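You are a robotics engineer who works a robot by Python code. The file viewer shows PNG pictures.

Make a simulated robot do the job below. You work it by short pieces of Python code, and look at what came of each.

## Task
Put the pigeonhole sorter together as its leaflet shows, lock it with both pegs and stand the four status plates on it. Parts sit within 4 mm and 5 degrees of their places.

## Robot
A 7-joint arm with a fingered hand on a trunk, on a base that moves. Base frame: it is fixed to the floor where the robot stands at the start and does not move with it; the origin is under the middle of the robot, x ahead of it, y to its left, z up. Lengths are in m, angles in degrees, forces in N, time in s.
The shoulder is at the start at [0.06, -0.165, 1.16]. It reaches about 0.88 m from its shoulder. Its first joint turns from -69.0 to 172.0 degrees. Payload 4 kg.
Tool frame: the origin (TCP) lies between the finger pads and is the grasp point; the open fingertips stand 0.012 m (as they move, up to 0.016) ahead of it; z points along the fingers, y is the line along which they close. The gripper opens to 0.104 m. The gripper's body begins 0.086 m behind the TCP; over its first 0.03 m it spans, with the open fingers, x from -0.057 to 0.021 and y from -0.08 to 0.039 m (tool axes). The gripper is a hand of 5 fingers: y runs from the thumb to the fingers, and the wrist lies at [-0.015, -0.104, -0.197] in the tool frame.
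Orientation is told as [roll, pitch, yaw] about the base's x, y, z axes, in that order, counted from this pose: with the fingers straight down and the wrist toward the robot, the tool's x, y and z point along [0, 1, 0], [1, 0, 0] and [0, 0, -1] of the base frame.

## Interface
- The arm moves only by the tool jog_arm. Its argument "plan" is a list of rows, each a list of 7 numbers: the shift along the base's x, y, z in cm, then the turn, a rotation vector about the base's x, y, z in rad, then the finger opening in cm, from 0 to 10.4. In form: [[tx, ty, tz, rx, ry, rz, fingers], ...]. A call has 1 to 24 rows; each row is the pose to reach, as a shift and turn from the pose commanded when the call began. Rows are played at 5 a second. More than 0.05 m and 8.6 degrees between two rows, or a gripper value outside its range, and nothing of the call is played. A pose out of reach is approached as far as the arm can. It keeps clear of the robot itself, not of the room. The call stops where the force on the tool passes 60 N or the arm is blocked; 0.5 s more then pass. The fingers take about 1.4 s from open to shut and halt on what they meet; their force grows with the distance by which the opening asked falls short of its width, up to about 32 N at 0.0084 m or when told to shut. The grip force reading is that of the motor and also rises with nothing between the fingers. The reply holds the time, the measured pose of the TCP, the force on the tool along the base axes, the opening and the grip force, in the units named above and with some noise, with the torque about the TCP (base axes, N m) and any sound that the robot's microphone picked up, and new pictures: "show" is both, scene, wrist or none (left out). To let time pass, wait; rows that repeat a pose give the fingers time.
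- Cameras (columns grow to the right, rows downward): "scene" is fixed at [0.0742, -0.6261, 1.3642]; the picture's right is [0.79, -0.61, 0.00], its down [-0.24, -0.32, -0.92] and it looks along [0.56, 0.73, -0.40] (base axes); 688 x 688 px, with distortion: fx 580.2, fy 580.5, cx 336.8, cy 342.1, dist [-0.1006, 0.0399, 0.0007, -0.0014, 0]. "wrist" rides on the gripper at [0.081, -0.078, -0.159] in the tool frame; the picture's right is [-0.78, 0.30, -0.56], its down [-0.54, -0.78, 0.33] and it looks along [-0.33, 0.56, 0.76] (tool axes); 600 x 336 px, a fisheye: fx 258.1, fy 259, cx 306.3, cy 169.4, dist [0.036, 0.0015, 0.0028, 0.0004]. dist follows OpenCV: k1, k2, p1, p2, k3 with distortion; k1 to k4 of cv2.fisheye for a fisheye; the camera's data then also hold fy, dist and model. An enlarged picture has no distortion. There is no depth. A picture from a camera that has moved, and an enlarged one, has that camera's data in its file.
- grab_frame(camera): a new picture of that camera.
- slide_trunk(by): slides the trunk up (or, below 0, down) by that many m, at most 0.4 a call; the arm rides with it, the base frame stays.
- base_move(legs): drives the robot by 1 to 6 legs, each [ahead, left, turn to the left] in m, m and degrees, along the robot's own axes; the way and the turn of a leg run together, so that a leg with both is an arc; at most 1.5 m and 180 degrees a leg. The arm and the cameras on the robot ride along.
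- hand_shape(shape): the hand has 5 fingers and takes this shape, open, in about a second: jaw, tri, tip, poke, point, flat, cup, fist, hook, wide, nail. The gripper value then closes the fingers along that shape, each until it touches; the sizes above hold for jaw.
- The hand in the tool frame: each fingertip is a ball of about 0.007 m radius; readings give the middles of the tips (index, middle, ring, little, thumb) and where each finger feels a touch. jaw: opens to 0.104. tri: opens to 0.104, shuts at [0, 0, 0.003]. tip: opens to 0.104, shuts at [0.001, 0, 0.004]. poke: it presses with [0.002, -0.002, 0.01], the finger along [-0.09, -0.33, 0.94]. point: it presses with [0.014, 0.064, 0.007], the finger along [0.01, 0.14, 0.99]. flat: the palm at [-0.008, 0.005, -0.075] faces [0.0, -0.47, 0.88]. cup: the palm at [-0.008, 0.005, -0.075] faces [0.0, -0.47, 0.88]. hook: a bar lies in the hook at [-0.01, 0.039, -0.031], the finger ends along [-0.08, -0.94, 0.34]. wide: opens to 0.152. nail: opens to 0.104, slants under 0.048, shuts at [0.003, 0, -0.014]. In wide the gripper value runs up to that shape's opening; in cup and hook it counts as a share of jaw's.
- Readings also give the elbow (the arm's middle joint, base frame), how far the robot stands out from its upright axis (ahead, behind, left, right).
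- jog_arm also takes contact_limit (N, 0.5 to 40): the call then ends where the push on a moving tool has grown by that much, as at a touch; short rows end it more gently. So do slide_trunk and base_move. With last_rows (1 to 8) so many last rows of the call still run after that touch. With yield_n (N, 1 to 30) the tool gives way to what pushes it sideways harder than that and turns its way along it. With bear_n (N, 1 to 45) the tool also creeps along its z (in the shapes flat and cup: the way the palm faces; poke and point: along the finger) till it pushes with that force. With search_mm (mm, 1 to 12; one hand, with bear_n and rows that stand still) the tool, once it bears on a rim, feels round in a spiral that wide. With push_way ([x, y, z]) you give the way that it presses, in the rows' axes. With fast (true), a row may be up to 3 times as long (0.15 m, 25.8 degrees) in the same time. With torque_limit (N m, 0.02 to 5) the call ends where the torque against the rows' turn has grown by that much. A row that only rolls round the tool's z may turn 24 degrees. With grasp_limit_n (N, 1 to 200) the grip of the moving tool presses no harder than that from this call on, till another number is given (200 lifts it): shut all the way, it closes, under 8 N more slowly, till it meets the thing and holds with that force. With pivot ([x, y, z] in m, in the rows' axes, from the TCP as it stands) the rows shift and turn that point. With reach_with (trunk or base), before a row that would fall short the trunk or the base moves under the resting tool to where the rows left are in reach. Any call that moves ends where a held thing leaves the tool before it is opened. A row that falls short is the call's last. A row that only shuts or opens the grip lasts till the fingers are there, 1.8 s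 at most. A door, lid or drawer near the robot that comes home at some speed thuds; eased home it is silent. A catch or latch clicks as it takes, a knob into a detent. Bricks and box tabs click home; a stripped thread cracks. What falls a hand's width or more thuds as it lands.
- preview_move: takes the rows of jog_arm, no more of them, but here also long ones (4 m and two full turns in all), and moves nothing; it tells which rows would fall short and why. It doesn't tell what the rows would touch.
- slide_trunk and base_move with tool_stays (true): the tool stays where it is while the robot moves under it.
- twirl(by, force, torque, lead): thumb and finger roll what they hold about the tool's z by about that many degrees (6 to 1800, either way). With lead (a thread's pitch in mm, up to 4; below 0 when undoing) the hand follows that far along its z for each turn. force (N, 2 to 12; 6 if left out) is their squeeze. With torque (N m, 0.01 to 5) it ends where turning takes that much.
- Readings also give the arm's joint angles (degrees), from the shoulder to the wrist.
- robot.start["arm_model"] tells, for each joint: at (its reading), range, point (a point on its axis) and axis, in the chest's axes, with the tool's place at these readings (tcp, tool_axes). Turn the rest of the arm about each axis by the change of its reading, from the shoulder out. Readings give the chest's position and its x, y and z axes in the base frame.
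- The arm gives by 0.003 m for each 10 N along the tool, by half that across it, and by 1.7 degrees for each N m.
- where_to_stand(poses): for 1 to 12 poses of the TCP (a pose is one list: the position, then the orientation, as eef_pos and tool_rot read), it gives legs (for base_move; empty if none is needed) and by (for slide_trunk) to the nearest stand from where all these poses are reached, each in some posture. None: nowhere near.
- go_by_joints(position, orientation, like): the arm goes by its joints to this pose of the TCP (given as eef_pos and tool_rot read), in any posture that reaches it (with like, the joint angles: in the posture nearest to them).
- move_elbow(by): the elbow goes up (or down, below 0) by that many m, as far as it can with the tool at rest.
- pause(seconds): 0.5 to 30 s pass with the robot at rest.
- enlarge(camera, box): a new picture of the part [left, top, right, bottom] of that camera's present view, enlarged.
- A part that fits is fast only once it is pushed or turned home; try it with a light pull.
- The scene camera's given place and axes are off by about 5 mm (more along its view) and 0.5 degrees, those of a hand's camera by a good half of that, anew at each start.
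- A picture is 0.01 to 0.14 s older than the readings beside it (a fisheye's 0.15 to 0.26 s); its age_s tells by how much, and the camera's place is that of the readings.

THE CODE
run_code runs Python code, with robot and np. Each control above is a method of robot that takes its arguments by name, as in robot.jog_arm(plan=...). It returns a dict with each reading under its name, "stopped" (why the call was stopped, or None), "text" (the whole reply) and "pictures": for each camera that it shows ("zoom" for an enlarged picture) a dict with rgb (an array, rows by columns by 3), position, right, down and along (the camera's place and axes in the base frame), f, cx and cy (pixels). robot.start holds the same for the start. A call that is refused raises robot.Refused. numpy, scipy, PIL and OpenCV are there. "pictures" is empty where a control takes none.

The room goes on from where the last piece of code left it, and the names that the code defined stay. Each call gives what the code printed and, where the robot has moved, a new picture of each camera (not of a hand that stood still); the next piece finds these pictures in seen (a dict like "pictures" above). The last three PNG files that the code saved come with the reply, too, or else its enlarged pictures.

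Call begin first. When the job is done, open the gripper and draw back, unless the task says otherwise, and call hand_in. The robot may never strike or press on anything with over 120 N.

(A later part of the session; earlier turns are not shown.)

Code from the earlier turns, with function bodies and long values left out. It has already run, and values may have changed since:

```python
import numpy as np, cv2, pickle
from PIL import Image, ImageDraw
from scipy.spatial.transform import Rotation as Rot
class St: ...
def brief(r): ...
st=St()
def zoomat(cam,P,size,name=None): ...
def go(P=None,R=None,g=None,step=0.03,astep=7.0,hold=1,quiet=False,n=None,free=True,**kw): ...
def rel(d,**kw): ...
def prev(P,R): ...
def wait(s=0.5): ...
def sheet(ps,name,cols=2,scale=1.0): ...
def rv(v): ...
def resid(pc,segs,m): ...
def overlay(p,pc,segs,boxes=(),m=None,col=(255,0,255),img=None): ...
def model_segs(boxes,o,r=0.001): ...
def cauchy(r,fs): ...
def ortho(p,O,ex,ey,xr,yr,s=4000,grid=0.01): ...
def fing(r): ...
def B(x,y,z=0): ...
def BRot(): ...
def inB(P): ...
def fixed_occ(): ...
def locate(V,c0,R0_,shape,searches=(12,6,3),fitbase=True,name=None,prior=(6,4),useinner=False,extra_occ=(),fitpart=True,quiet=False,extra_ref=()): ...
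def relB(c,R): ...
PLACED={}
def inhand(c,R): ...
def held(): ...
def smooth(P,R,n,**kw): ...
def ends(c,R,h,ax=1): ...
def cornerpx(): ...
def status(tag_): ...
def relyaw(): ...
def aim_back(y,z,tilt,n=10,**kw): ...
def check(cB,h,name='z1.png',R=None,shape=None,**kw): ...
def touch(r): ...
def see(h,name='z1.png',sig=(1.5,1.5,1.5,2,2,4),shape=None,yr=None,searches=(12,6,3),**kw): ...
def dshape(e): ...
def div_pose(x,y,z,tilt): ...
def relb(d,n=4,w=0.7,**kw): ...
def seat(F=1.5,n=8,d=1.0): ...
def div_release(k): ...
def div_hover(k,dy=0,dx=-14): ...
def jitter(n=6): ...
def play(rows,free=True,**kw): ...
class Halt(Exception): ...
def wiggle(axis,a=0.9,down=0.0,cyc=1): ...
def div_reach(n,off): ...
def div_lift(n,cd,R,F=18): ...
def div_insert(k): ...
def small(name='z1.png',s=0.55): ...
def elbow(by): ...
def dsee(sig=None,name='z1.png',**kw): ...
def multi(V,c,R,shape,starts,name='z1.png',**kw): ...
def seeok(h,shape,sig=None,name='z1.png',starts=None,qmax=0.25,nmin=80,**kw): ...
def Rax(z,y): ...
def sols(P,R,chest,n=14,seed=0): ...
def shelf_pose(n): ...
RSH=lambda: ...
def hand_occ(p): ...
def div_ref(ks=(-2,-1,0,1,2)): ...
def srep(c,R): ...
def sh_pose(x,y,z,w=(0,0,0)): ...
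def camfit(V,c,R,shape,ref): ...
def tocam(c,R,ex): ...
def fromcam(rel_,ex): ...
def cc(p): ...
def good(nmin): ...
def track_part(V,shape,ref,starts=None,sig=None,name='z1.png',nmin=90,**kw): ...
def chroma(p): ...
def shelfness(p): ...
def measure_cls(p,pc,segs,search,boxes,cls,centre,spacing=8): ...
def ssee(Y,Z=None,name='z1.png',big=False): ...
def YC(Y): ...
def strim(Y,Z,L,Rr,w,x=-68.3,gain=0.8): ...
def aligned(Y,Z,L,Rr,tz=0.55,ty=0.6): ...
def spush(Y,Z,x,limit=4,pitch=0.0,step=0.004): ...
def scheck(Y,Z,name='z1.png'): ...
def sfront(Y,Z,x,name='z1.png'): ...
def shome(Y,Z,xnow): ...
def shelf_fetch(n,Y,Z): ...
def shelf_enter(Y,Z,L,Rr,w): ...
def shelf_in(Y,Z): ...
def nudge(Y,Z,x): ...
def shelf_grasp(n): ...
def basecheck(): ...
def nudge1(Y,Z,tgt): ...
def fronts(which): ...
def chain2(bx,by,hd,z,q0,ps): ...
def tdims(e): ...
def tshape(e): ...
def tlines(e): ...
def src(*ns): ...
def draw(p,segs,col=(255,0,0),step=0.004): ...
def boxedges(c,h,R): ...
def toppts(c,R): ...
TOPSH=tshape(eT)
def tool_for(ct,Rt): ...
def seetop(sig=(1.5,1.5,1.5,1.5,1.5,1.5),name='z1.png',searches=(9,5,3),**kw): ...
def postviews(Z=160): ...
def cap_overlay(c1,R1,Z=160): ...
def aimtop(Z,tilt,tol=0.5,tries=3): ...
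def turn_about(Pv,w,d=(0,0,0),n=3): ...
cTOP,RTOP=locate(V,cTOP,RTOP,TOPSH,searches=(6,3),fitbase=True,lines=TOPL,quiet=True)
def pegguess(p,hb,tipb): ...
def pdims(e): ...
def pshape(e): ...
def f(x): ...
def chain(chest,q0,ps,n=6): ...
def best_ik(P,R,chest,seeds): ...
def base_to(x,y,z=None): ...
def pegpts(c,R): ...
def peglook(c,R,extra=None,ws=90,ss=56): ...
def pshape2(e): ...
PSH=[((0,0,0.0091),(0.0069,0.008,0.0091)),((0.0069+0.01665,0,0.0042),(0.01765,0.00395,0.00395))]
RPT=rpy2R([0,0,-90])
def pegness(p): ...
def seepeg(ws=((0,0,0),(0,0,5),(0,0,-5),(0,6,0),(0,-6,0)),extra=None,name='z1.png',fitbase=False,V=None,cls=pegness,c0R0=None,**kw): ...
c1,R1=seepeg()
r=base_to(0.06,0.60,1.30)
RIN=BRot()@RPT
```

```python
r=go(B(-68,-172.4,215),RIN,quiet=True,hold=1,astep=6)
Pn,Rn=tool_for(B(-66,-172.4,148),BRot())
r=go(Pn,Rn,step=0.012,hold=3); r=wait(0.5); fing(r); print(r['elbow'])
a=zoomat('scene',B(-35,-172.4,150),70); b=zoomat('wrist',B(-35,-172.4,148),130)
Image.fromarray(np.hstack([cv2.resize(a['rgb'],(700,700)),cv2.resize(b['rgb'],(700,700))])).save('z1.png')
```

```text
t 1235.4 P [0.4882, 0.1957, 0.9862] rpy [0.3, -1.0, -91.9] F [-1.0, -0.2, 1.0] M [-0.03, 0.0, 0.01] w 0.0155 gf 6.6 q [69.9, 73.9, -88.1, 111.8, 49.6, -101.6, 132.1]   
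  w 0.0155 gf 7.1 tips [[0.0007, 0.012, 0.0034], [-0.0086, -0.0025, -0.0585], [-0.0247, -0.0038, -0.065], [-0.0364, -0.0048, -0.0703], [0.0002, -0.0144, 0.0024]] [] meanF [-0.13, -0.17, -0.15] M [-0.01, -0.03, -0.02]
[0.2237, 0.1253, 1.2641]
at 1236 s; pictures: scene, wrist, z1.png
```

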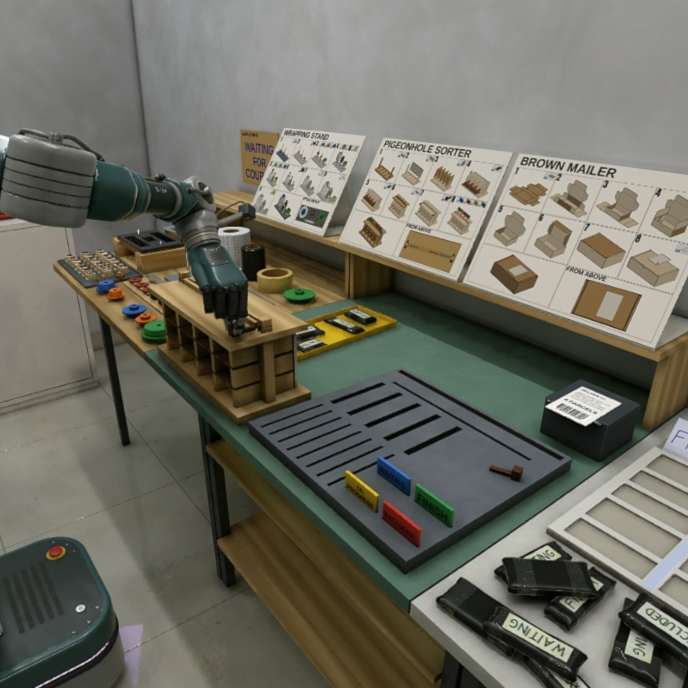

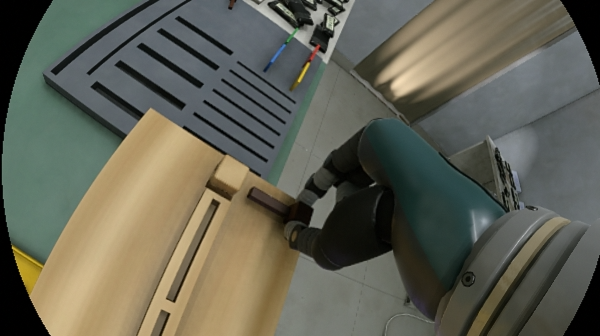

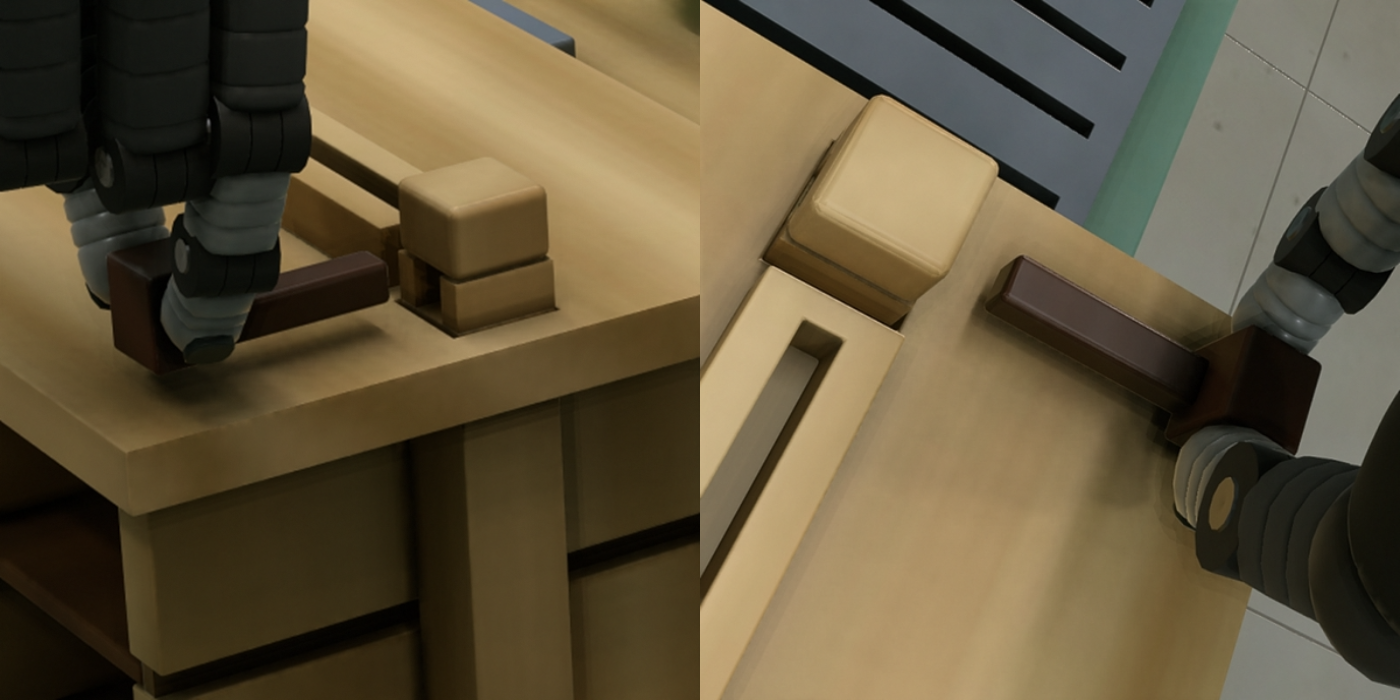

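```python
PLACED_bak=dict(PLACED); PLACED.pop('top',None); PLACED.pop('rail',None)
TOPREF=[(cTOP+RTOP@np.array(a),np.array(h),RTOP) for a,h in TOPSH]
_fo=fixed_occ
def fixed_occ(): return []
def qdims(e): return np.array([10,9.7,9.5,22.1,4.5])+np.array(e)
def qshape(e):
    w,z1,cw,z2,hw=qdims(e)/1000
    return [((0,0,z1/2-0.001),(w,w,z1/2+0.001)),((0,0,(z1+z2)/2),(cw,cw,(z2-z1)/2))]
def qlines(e):
    w,z1,cw,z2,hw=qdims(e)/1000
    return [((-w-0.0001,s*hw,0.001),(-w-0.0001,s*hw,z1-0.001)) for s in(-1,1)]
def postpts(s): return np.array([B(x,s*172.4+y,z) for x in(-14,6) for y in(-12,12) for z in(142,164)])
c0,R0_=held()
V=peglook(c0,R0_,postpts(-1),ws=130,ss=70); print([len(v['tiles']) for v in V])
pegocc=[(c0+R0_@np.array(a),np.array(h)+0.002,R0_) for a,h in PSH]
locate.r=0.0008
cQ,RQ=locate(V,B(-4,-172.4,141.9),BRot(),qshape,searches=(14,7,4),fitbase=False,npar=5,lines=qlines,extra_ref=TOPREF,extra_occ=TOPREF+pegocc,prior=(1.5,0.15),name='z1.png')
print(locate.q,relB(cQ,RQ),qdims(locate.x[-5:])); eQ=locate.x[-5:].copy()
```

```text
[1, 1]
  fit [('wrist', 45, 0.11, 29, 0.13), ('scene', 36, 0.23, 55, 0.13)] sd [0.16 0.09 0.87 0.15 0.14 0.14] cams [ 0.71  0.61  1.07  0.09 -0.06  0.04 -0.39 -0.29  0.19  0.01  0.03 -0.01  0.04 -0.99 -0.01  0.86  0.04]
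(0.15, 81, 59) (array([  -4.13, -171.34,  141.77]), array([ 0.  , -0.01,  0.01])) [10.0372  8.7132  9.4867 22.9606  4.5404]
at 1236 s; pictures: z1.png
```

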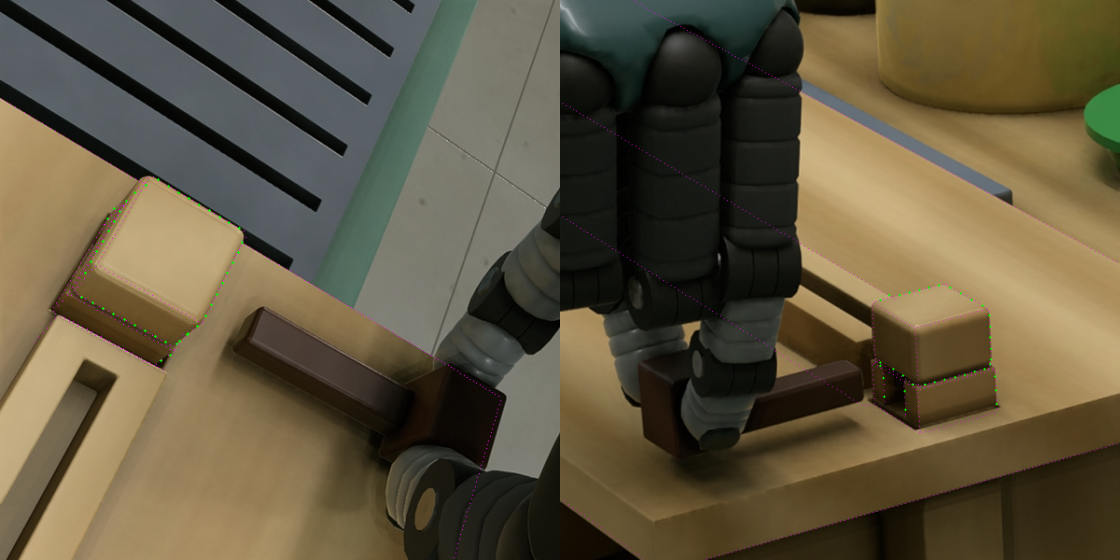

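```python
pegness.lim={'wrist':0.58,'scene':0.52}
def pegness2(p):
    if '_p2' not in p:
        I=cv2.GaussianBlur(p['rgb'].astype(np.float32),(0,0),1.2); r,g,b=I[...,0],I[...,1],I[...,2]
        hue=(g-b)/np.maximum(r-b,1); sat=(r-b)/(r+3)
        p['_p2']=(np.clip((pegness.lim[p['cam']]-hue)/0.08,0,1)*np.clip((sat-0.08)/0.10,0,1)*np.clip((r-b-1.5)/3,0,1)).astype(np.float32)
    return p['_p2']
def postref(cQ,RQ): return [(cQ+RQ@np.array(a),np.array(h),RQ) for a,h in qshape(eQ)]
def pegfit(cQ,RQ,V=None,s=-1,ws=((0,0,0),),name='z1.png'):
    c0,R0_=held(); V=V or peglook(c0,R0_,postpts(s),ws=130,ss=70)
    pegocc=[(c0+R0_@np.array(a),np.array(h)+0.002,R0_) for a,h in PSH]
    locate.r=0.0008
    cq,Rq=locate(V,cQ,RQ,qshape(eQ),searches=(12,6,4),fitbase=False,lines=qlines(eQ),extra_ref=TOPREF,extra_occ=TOPREF+pegocc,prior=(1.0,0.1),quiet=True); qq=locate.q
    cams=locate.cams; xc=locate.x[6:].copy()
    # cameras frozen at the post fit
    V2=[]
    for v,cm in zip(V,cams):
        raw={**v['raw'],**cm}; V2.append(dict(raw=raw,tiles=v['tiles'],cam=v['cam']))
    from scipy.optimize import least_squares as LS
    x=np.zeros(6); pv=c0+R0_@[0,0,0.010]; occ=postref(cq,Rq)
    def part(x):
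        D=R0_@rv(x[3:])@R0_.T; c=pv+D@(c0-pv)+x[:3]/1000; R=D@R0_; return c,R,[(c+R@np.array(a),np.array(h),R) for a,h in PSH]
    for search in(30,16,8,4,3):
        c,R,bx=part(x); Ms=[]
        for v,cm in zip(V,cams):
            S,K=model_segs(bx,cm['position'],0.0009); use=np.where(K==1)[0]
            for p in v['tiles']:
                pc={**p,**cm}; m=measure_cls(p,pc,S[use],search,occ+[(a,h-0.0003,r) for a,h,r in bx],pegness2,c+R@[0.005,0,0.005]); Ms.append((p,cm,(use[m[0]],)+m[1:]))
        def rs(x):
            c,R,bx=part(x); return np.concatenate([resid({**p,**cm},model_segs(bx,cm['position'],0.0009)[0],m) for p,cm,m in Ms])
        x=LS(lambda x:np.r_[cauchy(rs(x),max(0.6,search/5))*0.7,x/np.array([2,2,2,1.5,4,4])],x,max_nfev=10).x
    c,R,bx=part(x); a=abs(rs(x)); ims=[]
    for p,cm,m in Ms:
        S,K=model_segs(bx+occ,cm['position'],0.0009); ims.append(cv2.resize(overlay(p,{**p,**cm},S[K>0],[(a_,np.array(h)-0.0003,r) for a_,h,r in bx+occ],m),(640,640),interpolation=cv2.INTER_AREA))
    if name: sheet(ims[:2],name)
    inq=lambda P:(Rq.T@(P-cq)*1000).round(2)
    tip=inq(c+R@[0.0412,0,0.0042]); head=inq(c); ang=np.degrees(Rot.from_matrix(Rq.T@R).as_rotvec()).round(2)
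    print('  post',qq,inB(cq).round(1),'peg q',round(float(np.median(a)),2),len(a),int((a<0.8).sum()),'| head',head,'tip',tip,'ang',ang)
    pegfit.out=dict(V=V,cams=cams,cq=cq,Rq=Rq,c=c,R=R,tip=tip,head=head,ang=ang); return pegfit.out
o=pegfit(cQ,RQ,V)
Image.fromarray((np.hstack([cv2.resize(pegness2(v['tiles'][0]),(400,400)) for v in V])*255).astype(np.uint8)).save('z2.png')
```

```text
post (0.16, 79, 59) [  -4.1 -171.3  141.8] peg q 0.12 53 47 | head [-60.17   0.16   5.03] tip [-19.03   0.68   9.76] ang [ 0.2  -0.74  0.74]
at 1236 s; pictures: z1.png, z2.png
```

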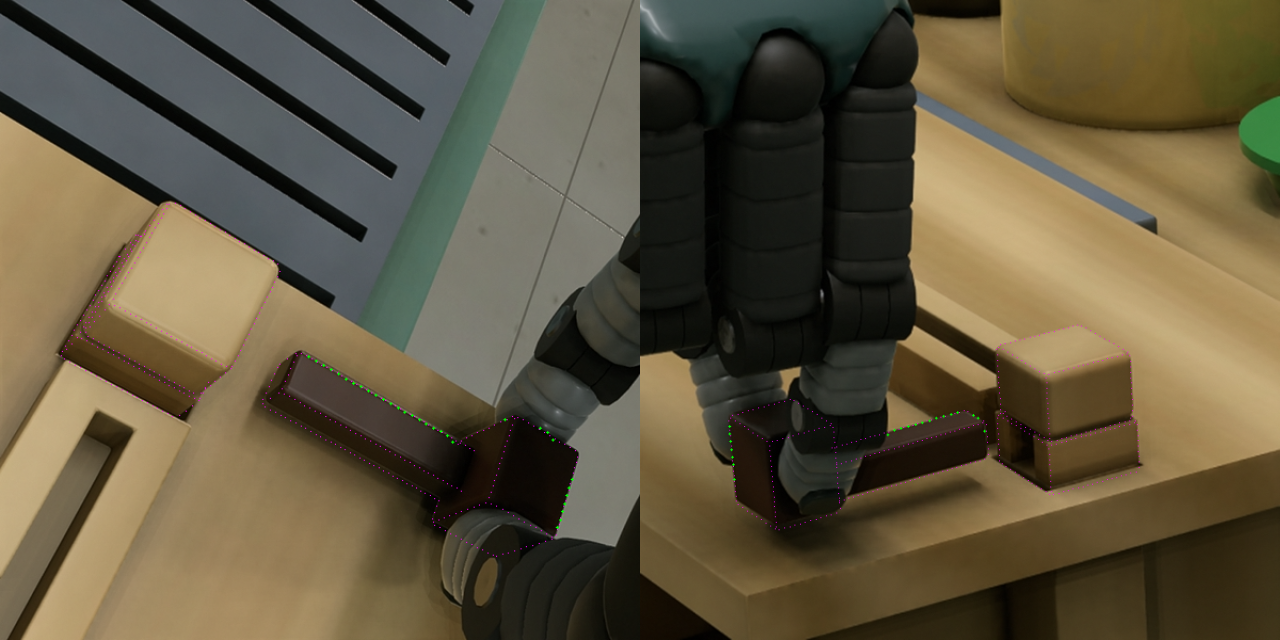

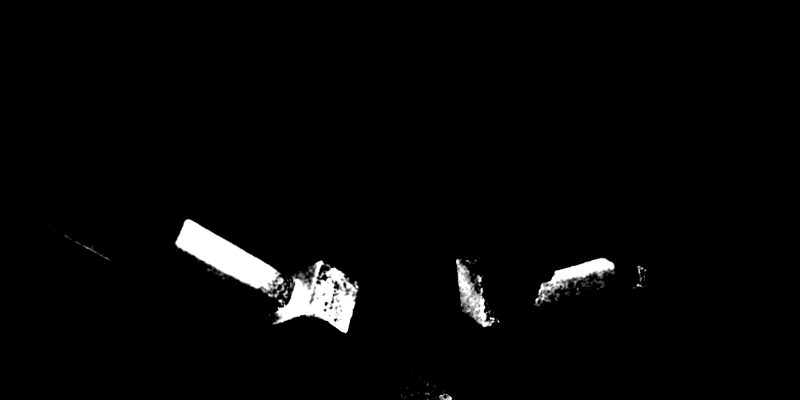

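```python
def pegness2(p):
    if '_p3' not in p:
        I=cv2.GaussianBlur(p['rgb'].astype(np.float32),(0,0),1.0); r,g,b=I[...,0],I[...,1],I[...,2]
        hue=(g-b)/np.maximum(r-b,1); sat=(r-b)/(r+3)
        a=np.clip((pegness.lim[p['cam']]-hue)/0.08,0,1)*np.clip((sat-0.08)/0.10,0,1)*np.clip((r-b-1.5)/3,0,1)
        p['_p3']=np.maximum(a,np.clip((46-g)/14,0,1)*np.clip((r-g)/3,0,1)).astype(np.float32)
    return p['_p3']
o=pegfit(cQ,RQ,V)
Image.fromarray((np.hstack([cv2.resize(pegness2(v['tiles'][0]),(400,400)) for v in V])*255).astype(np.uint8)).save('z2.png')
```

```text
post (0.16, 79, 59) [  -4.1 -171.3  141.8] peg q 0.47 102 74 | head [-60.09   0.28   5.55] tip [-18.9    0.87   9.83] ang [ 0.22 -0.11  0.84]
at 1236 s; pictures: z1.png, z2.png
```

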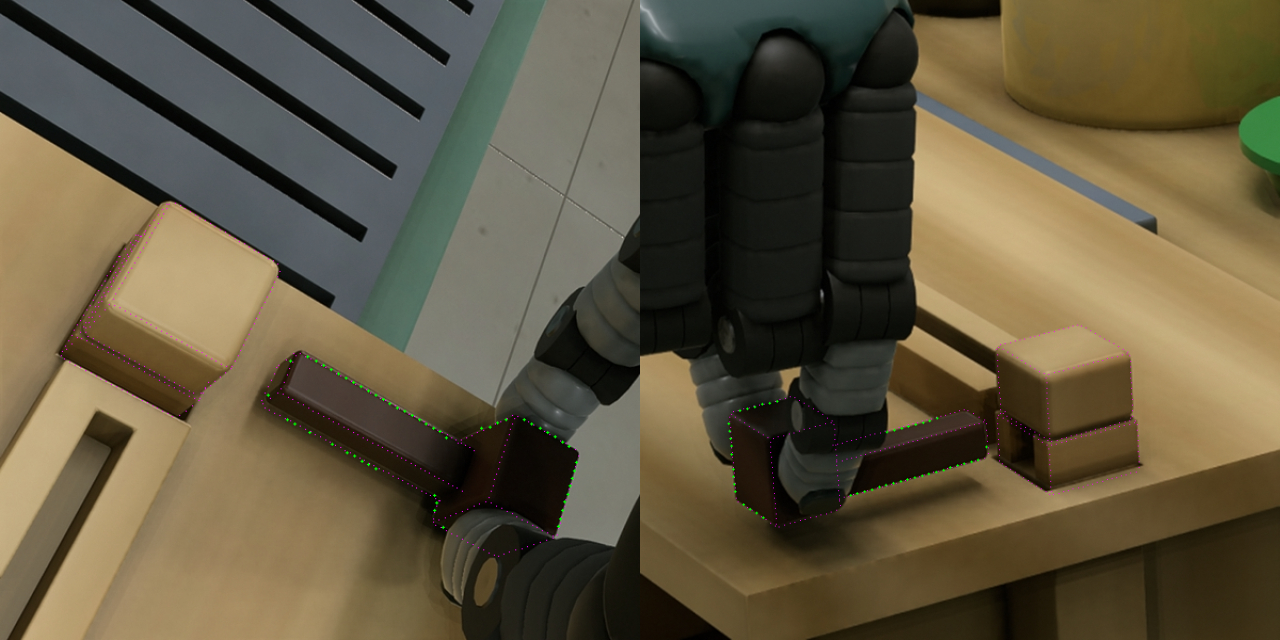

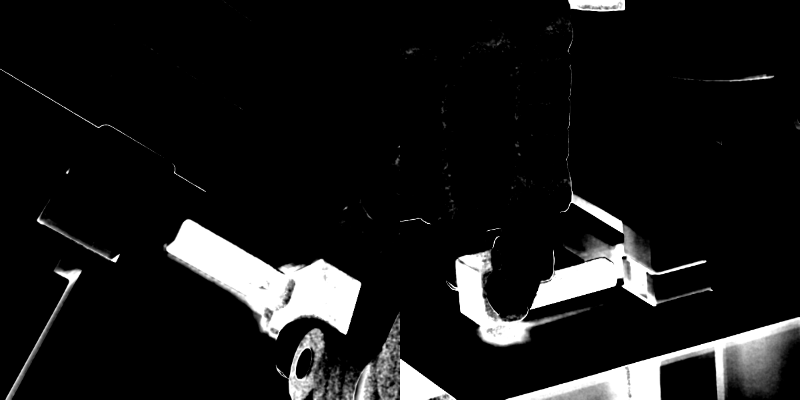

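```python
def pegmove(o,head,ang=(0,0,0),n=5):
    inhand(o['c'],o['R']); Pn,Rn=tool_for(o['cq']+o['Rq']@np.array(head)/1000,o['Rq']@rv(ang))
    smooth(Pn,Rn,n,free=False); return wait(0.7)
r=pegmove(o,(-54.5,0,0.8),n=8); print(r['mean force'],touch(r))
o=pegfit(cQ,RQ)
```

```text
[0.12, -0.04, -0.28] ['touch: [[0.0008, 0.008, 0.0032], -, -, -, [0.0001, -0.0076, 0.0015]]']
  post (0.26, 63, 37) [  -3.8 -170.8  141.5] peg q 0.42 87 56 | head [-55.09  -2.2    2.11] tip [-13.79  -3.81   4.63] ang [-0.55  2.34 -2.28]
at 1239 s; pictures: scene, wrist, z1.png
```

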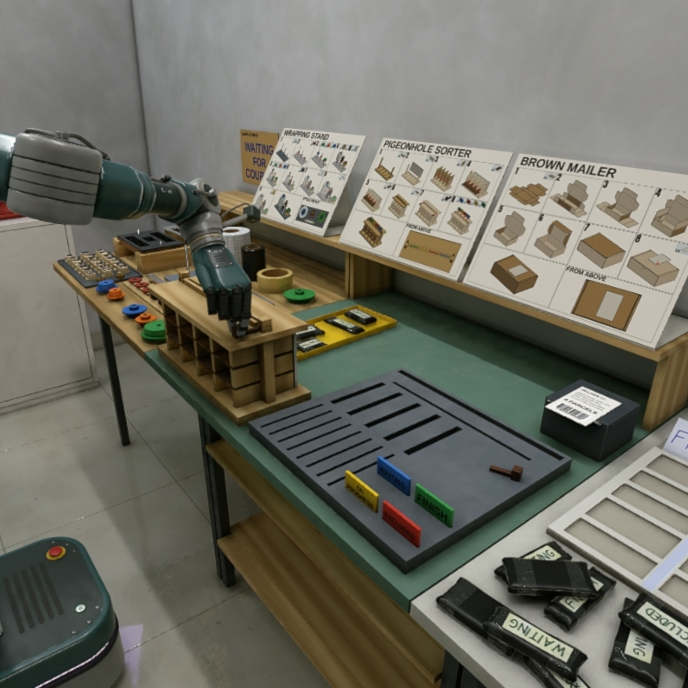

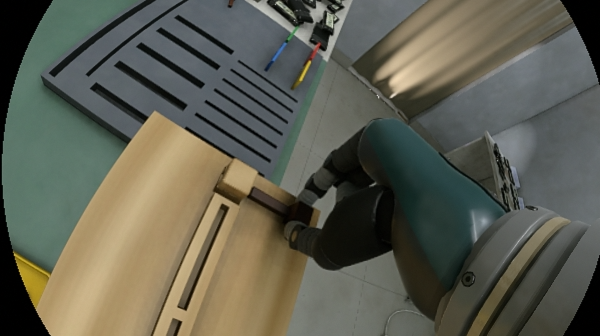

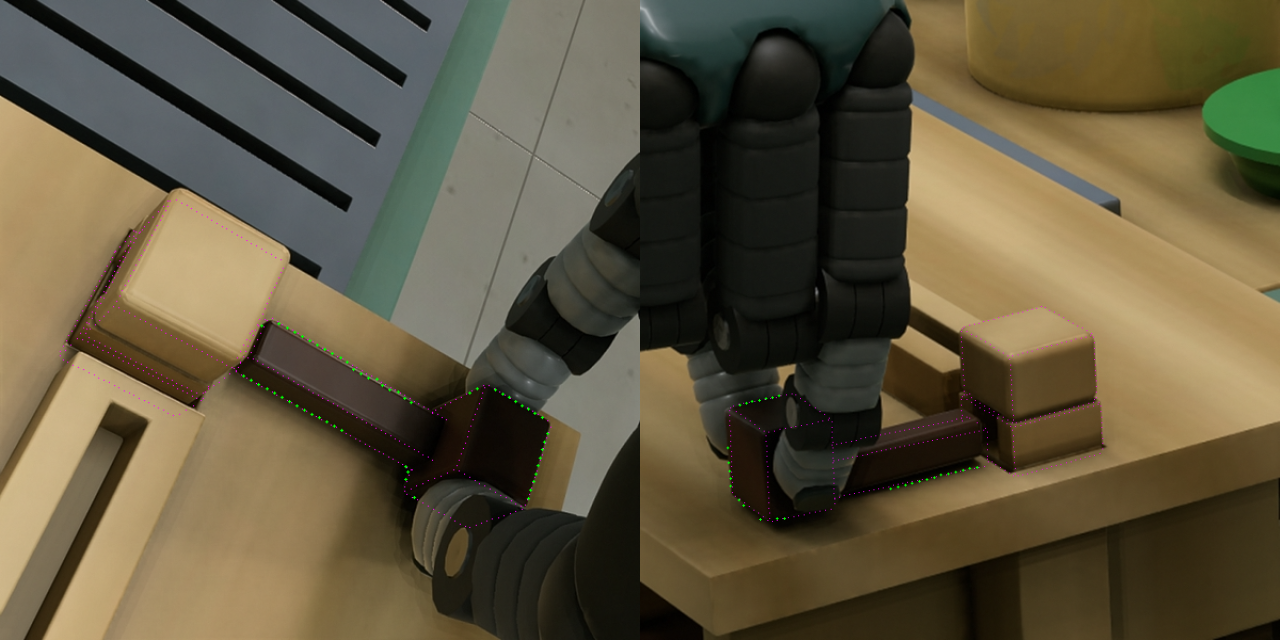

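```python
def postfit(V,cQ,RQ,pegocc,name=None):
    best=None; locate.r=0.0008
    for d in[(0,0),(1.5,0),(-1.5,0),(0,1.5),(0,-1.5),(1.5,1.5),(-1.5,-1.5),(1.5,-1.5),(-1.5,1.5)]:
        x0=np.zeros(12); x0[:2]=d
        cq,Rq=locate(V,cQ,RQ,qshape(eQ),searches=(9,5,3),fitbase=False,lines=qlines(eQ),extra_ref=TOPREF,extra_occ=TOPREF+pegocc,prior=(0.3,0.1),quiet=True,x0=x0)
        if best is None or locate.q[2]>best[0][2]: best=(locate.q,cq,Rq,locate.x[6:].copy())
    cq,Rq=locate(V,best[1],best[2],qshape(eQ),searches=(4,3),fitbase=False,lines=qlines(eQ),extra_ref=TOPREF,extra_occ=TOPREF+pegocc,prior=(0.3,0.1),x0=best[3],name=name)
    return cq,Rq,locate.cams,locate.q
V=o['V']; c0,R0_=held(); pegocc=[(c0+R0_@np.array(a),np.array(h)+0.002,R0_) for a,h in PSH]
cq,Rq,cams,qq=postfit(V,cQ,RQ,pegocc,'z1.png'); print(qq,inB(cq))
a=zoomat('scene',B(-14,-172.4,149),30); b=zoomat('wrist',B(-14,-172.4,150),64)
Image.fromarray(np.hstack([np.clip((cv2.resize(x['rgb'],(700,700))/255.)**0.65*255,0,255).astype(np.uint8) for x in(a,b)])).save('z2.png')
```

```text
fit [('wrist', 35, 0.15, 25, 0.12), ('scene', 29, 0.28, 46, 0.07)] sd [0.14 0.08 0.08 0.1  0.1  0.1 ] cams [-0.71  1.05 -0.21  0.1   0.08  0.02 -0.46 -0.17  0.05  0.    0.03 -0.01]
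(0.24, 64, 50) [  -4.1869 -171.3236  141.7608]
at 1239 s; pictures: z1.png, z2.png
```

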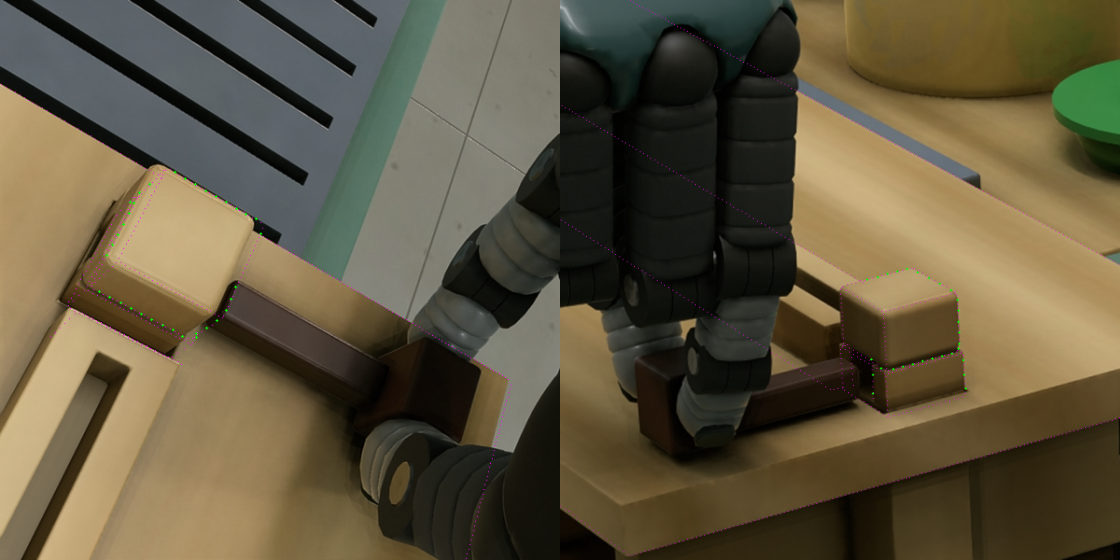

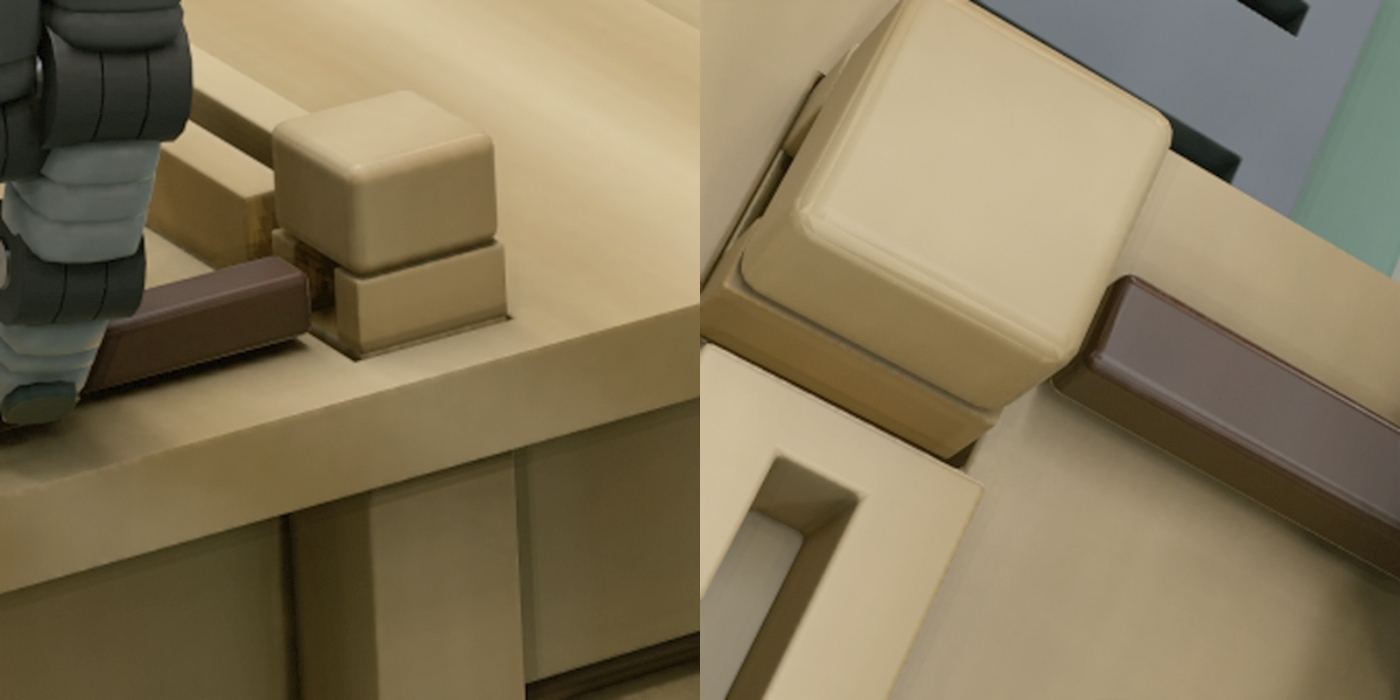

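```python
def gam(I,g=0.7): return np.clip((np.asarray(I)/255.)**g*255,0,255).astype(np.uint8)
def pegortho(s=-1,Z=150.9,name='z1.png'):
    b=zoomat('wrist',B(-24,s*172.4,150),110); b=dict(b); b['rgb']=gam(b['rgb'])
    I=ortho(b,B(-4,s*172.0,Z),BRot()[:,0],BRot()[:,1],(-0.056,0.014),(-0.020,0.020),s=20000,grid=0.005)
    Image.fromarray(np.array(I)).save(name); return b
b=pegortho()
```

```text
at 1239 s; pictures: z1.png
```

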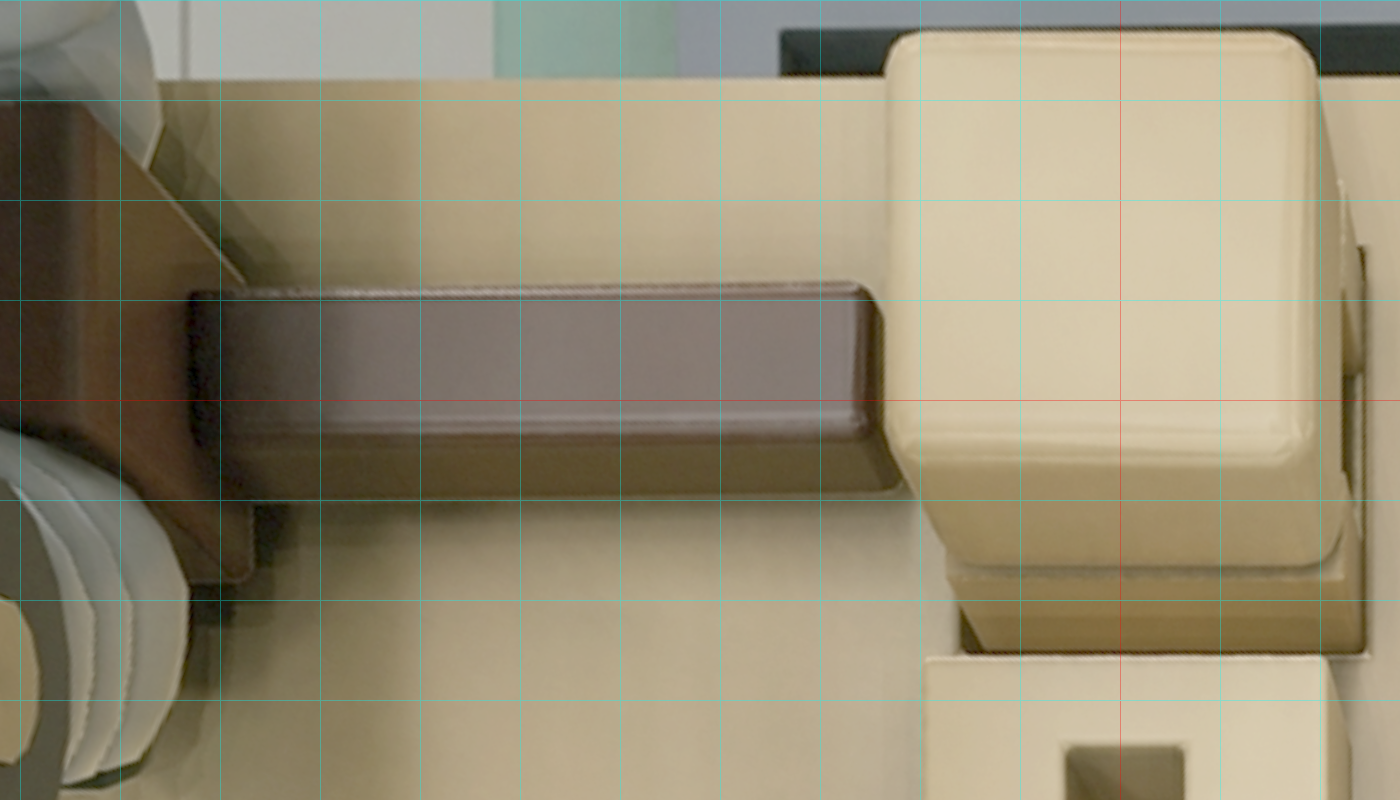

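```python
r=turn_about(st.C.copy(),[0,0,0.65],d=(0.8,0.47,-0.3),n=3); r=wait(0.5); print(r['mean force'])
def pegviews(s=-1,Z=150.9,name='z1.png'):
    b=dict(zoomat('wrist',B(-24,s*172.4,150),110)); b['rgb']=gam(b['rgb'])
    I=np.array(ortho(b,B(-4,s*172.0,Z),BRot()[:,0],BRot()[:,1],(-0.050,0.020),(-0.014,0.014),s=20000,grid=0.005))
    a=dict(zoomat('scene',B(-18,s*172.4,150),44)); a['rgb']=gam(a['rgb'],0.6)
    J=np.array(ortho(a,B(-4,s*172.0-4.2,141.9),BRot()[:,0],-BRot()[:,2],(-0.050,0.020),(-0.020,0.008),s=20000,grid=0.005))
    Image.fromarray(np.vstack([I,J])).save(name)
pegviews()
```

```text
[-0.35, 0.08, -0.13]
at 1240 s; pictures: scene, wrist, z1.png
```

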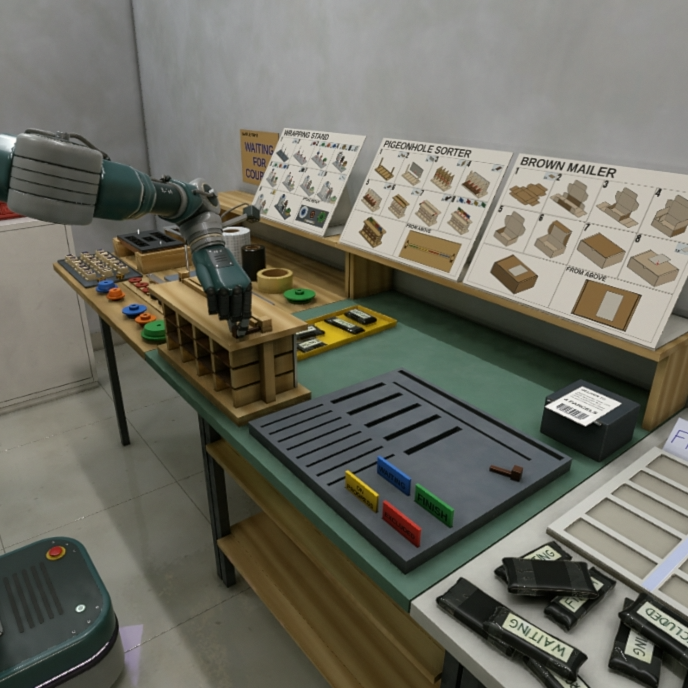

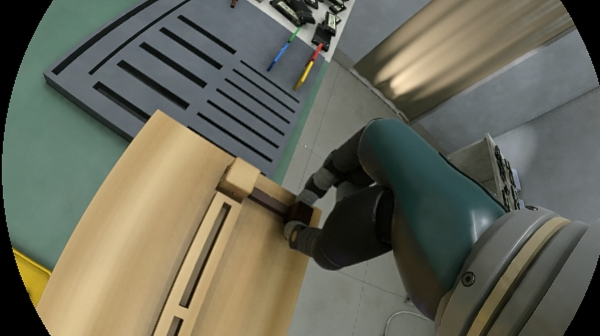

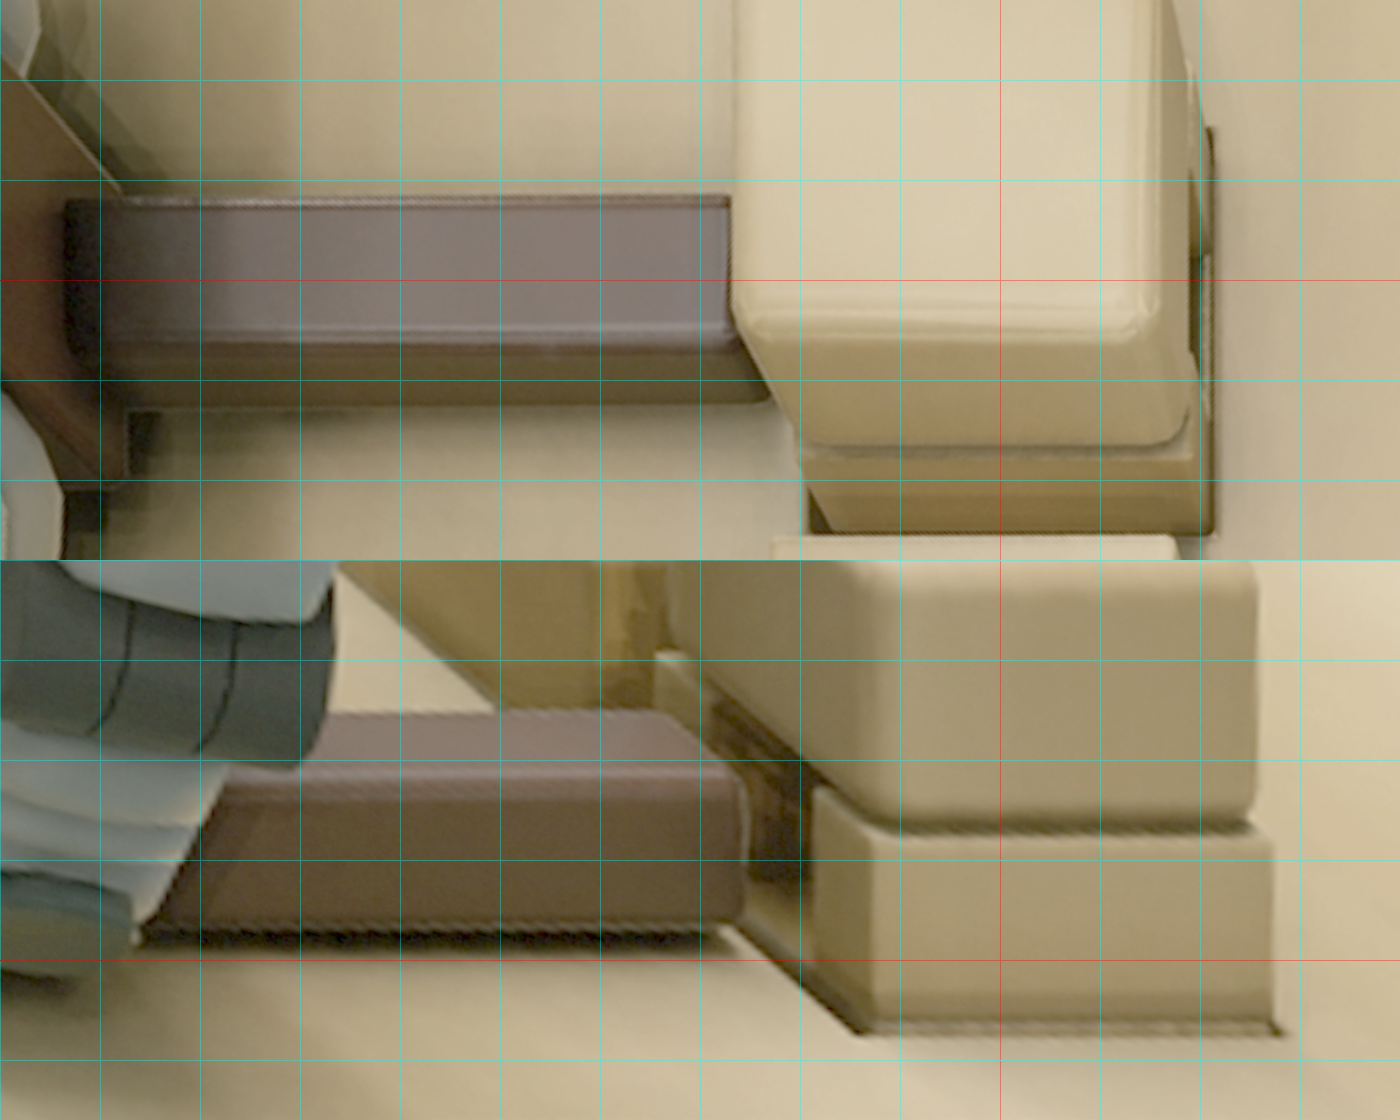

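```python
r=relb([0.5,-0.55,-0.9],n=3,w=0.8); print(r['mean force'],touch(r)); pegviews()
```

```text
[0.08, -0.17, -0.12] ['touch: [[0.001, 0.0086, 0.0039], -, -, -, [0.0011, -0.0075, 0.0023]]']
at 1242 s; pictures: scene, wrist, z1.png
```

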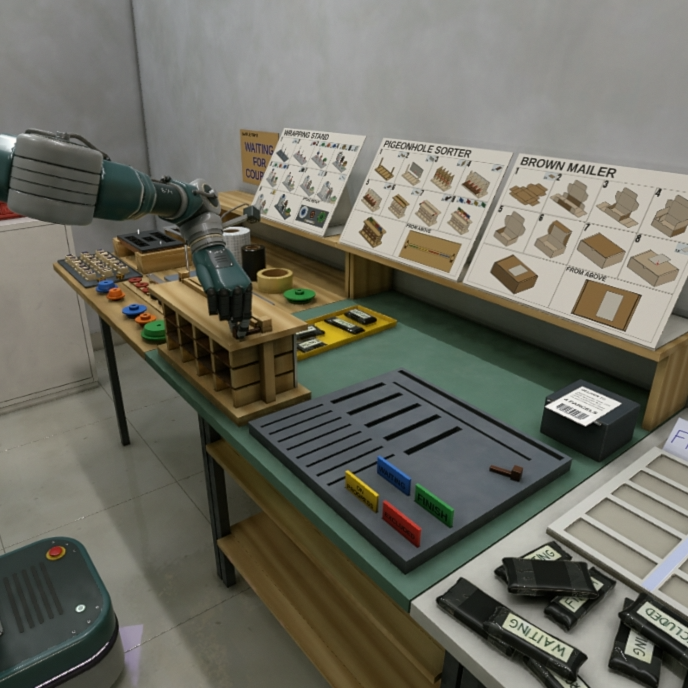

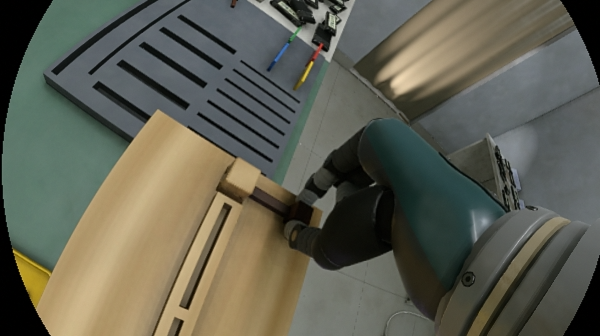

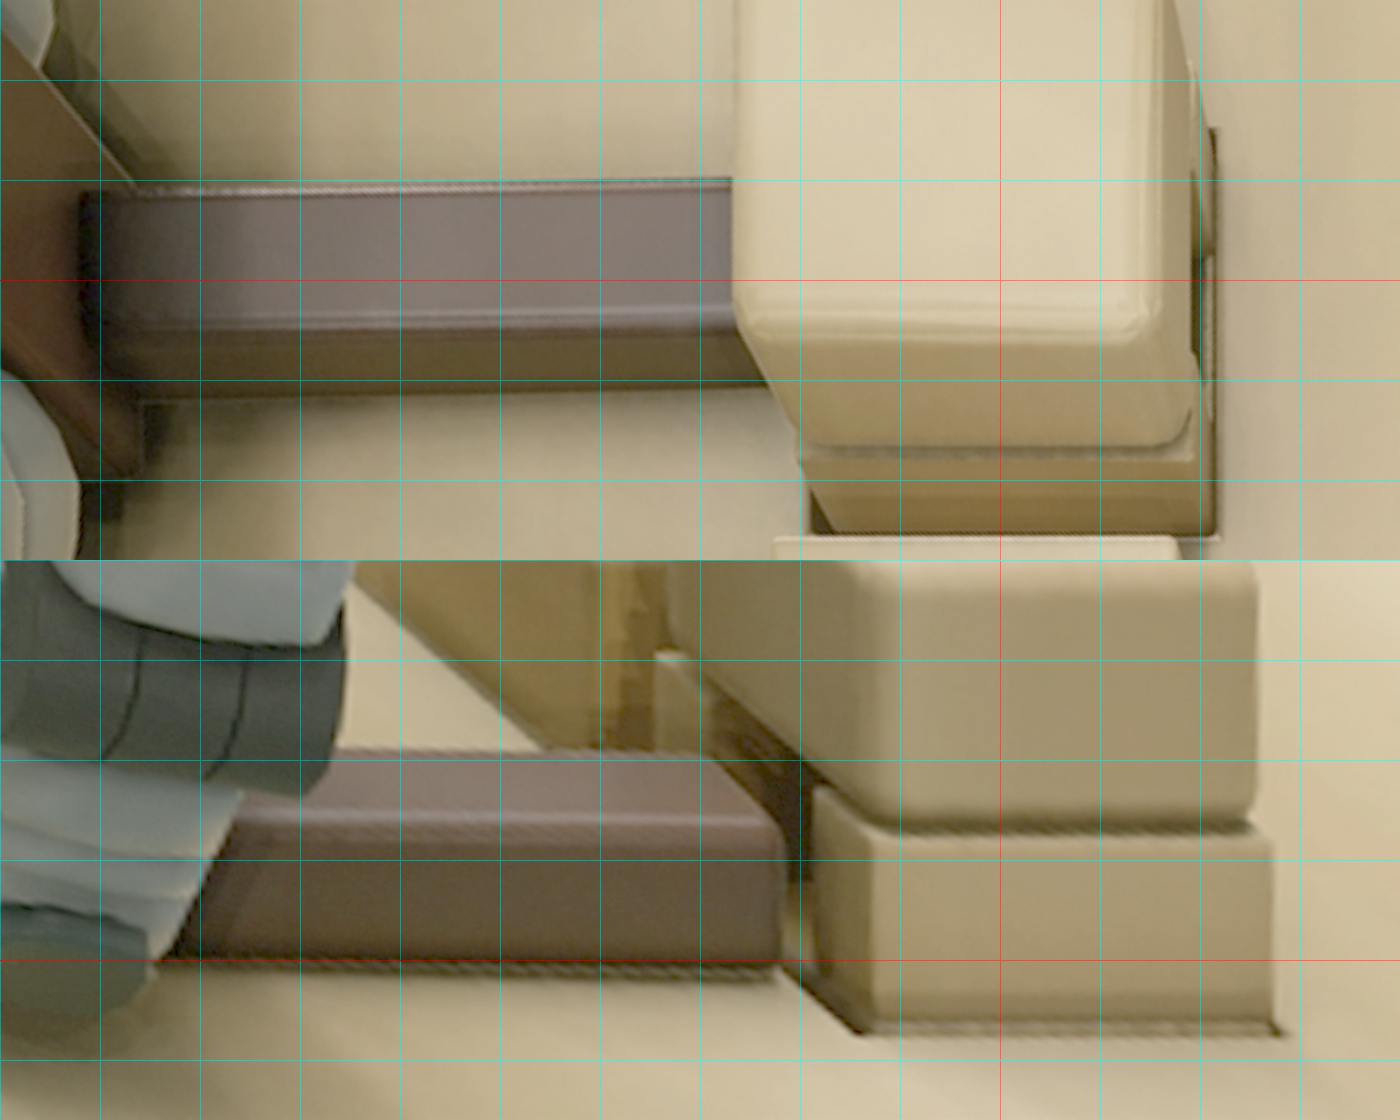

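```python
r=turn_about(st.C.copy(),[0,0,0.3],d=(0.2,0.3,0.45),n=3); r=wait(0.5); print(r['mean force']); pegviews()
```

```text
[-0.11, -0.3, -0.13]
at 1244 s; pictures: scene, wrist, z1.png
```

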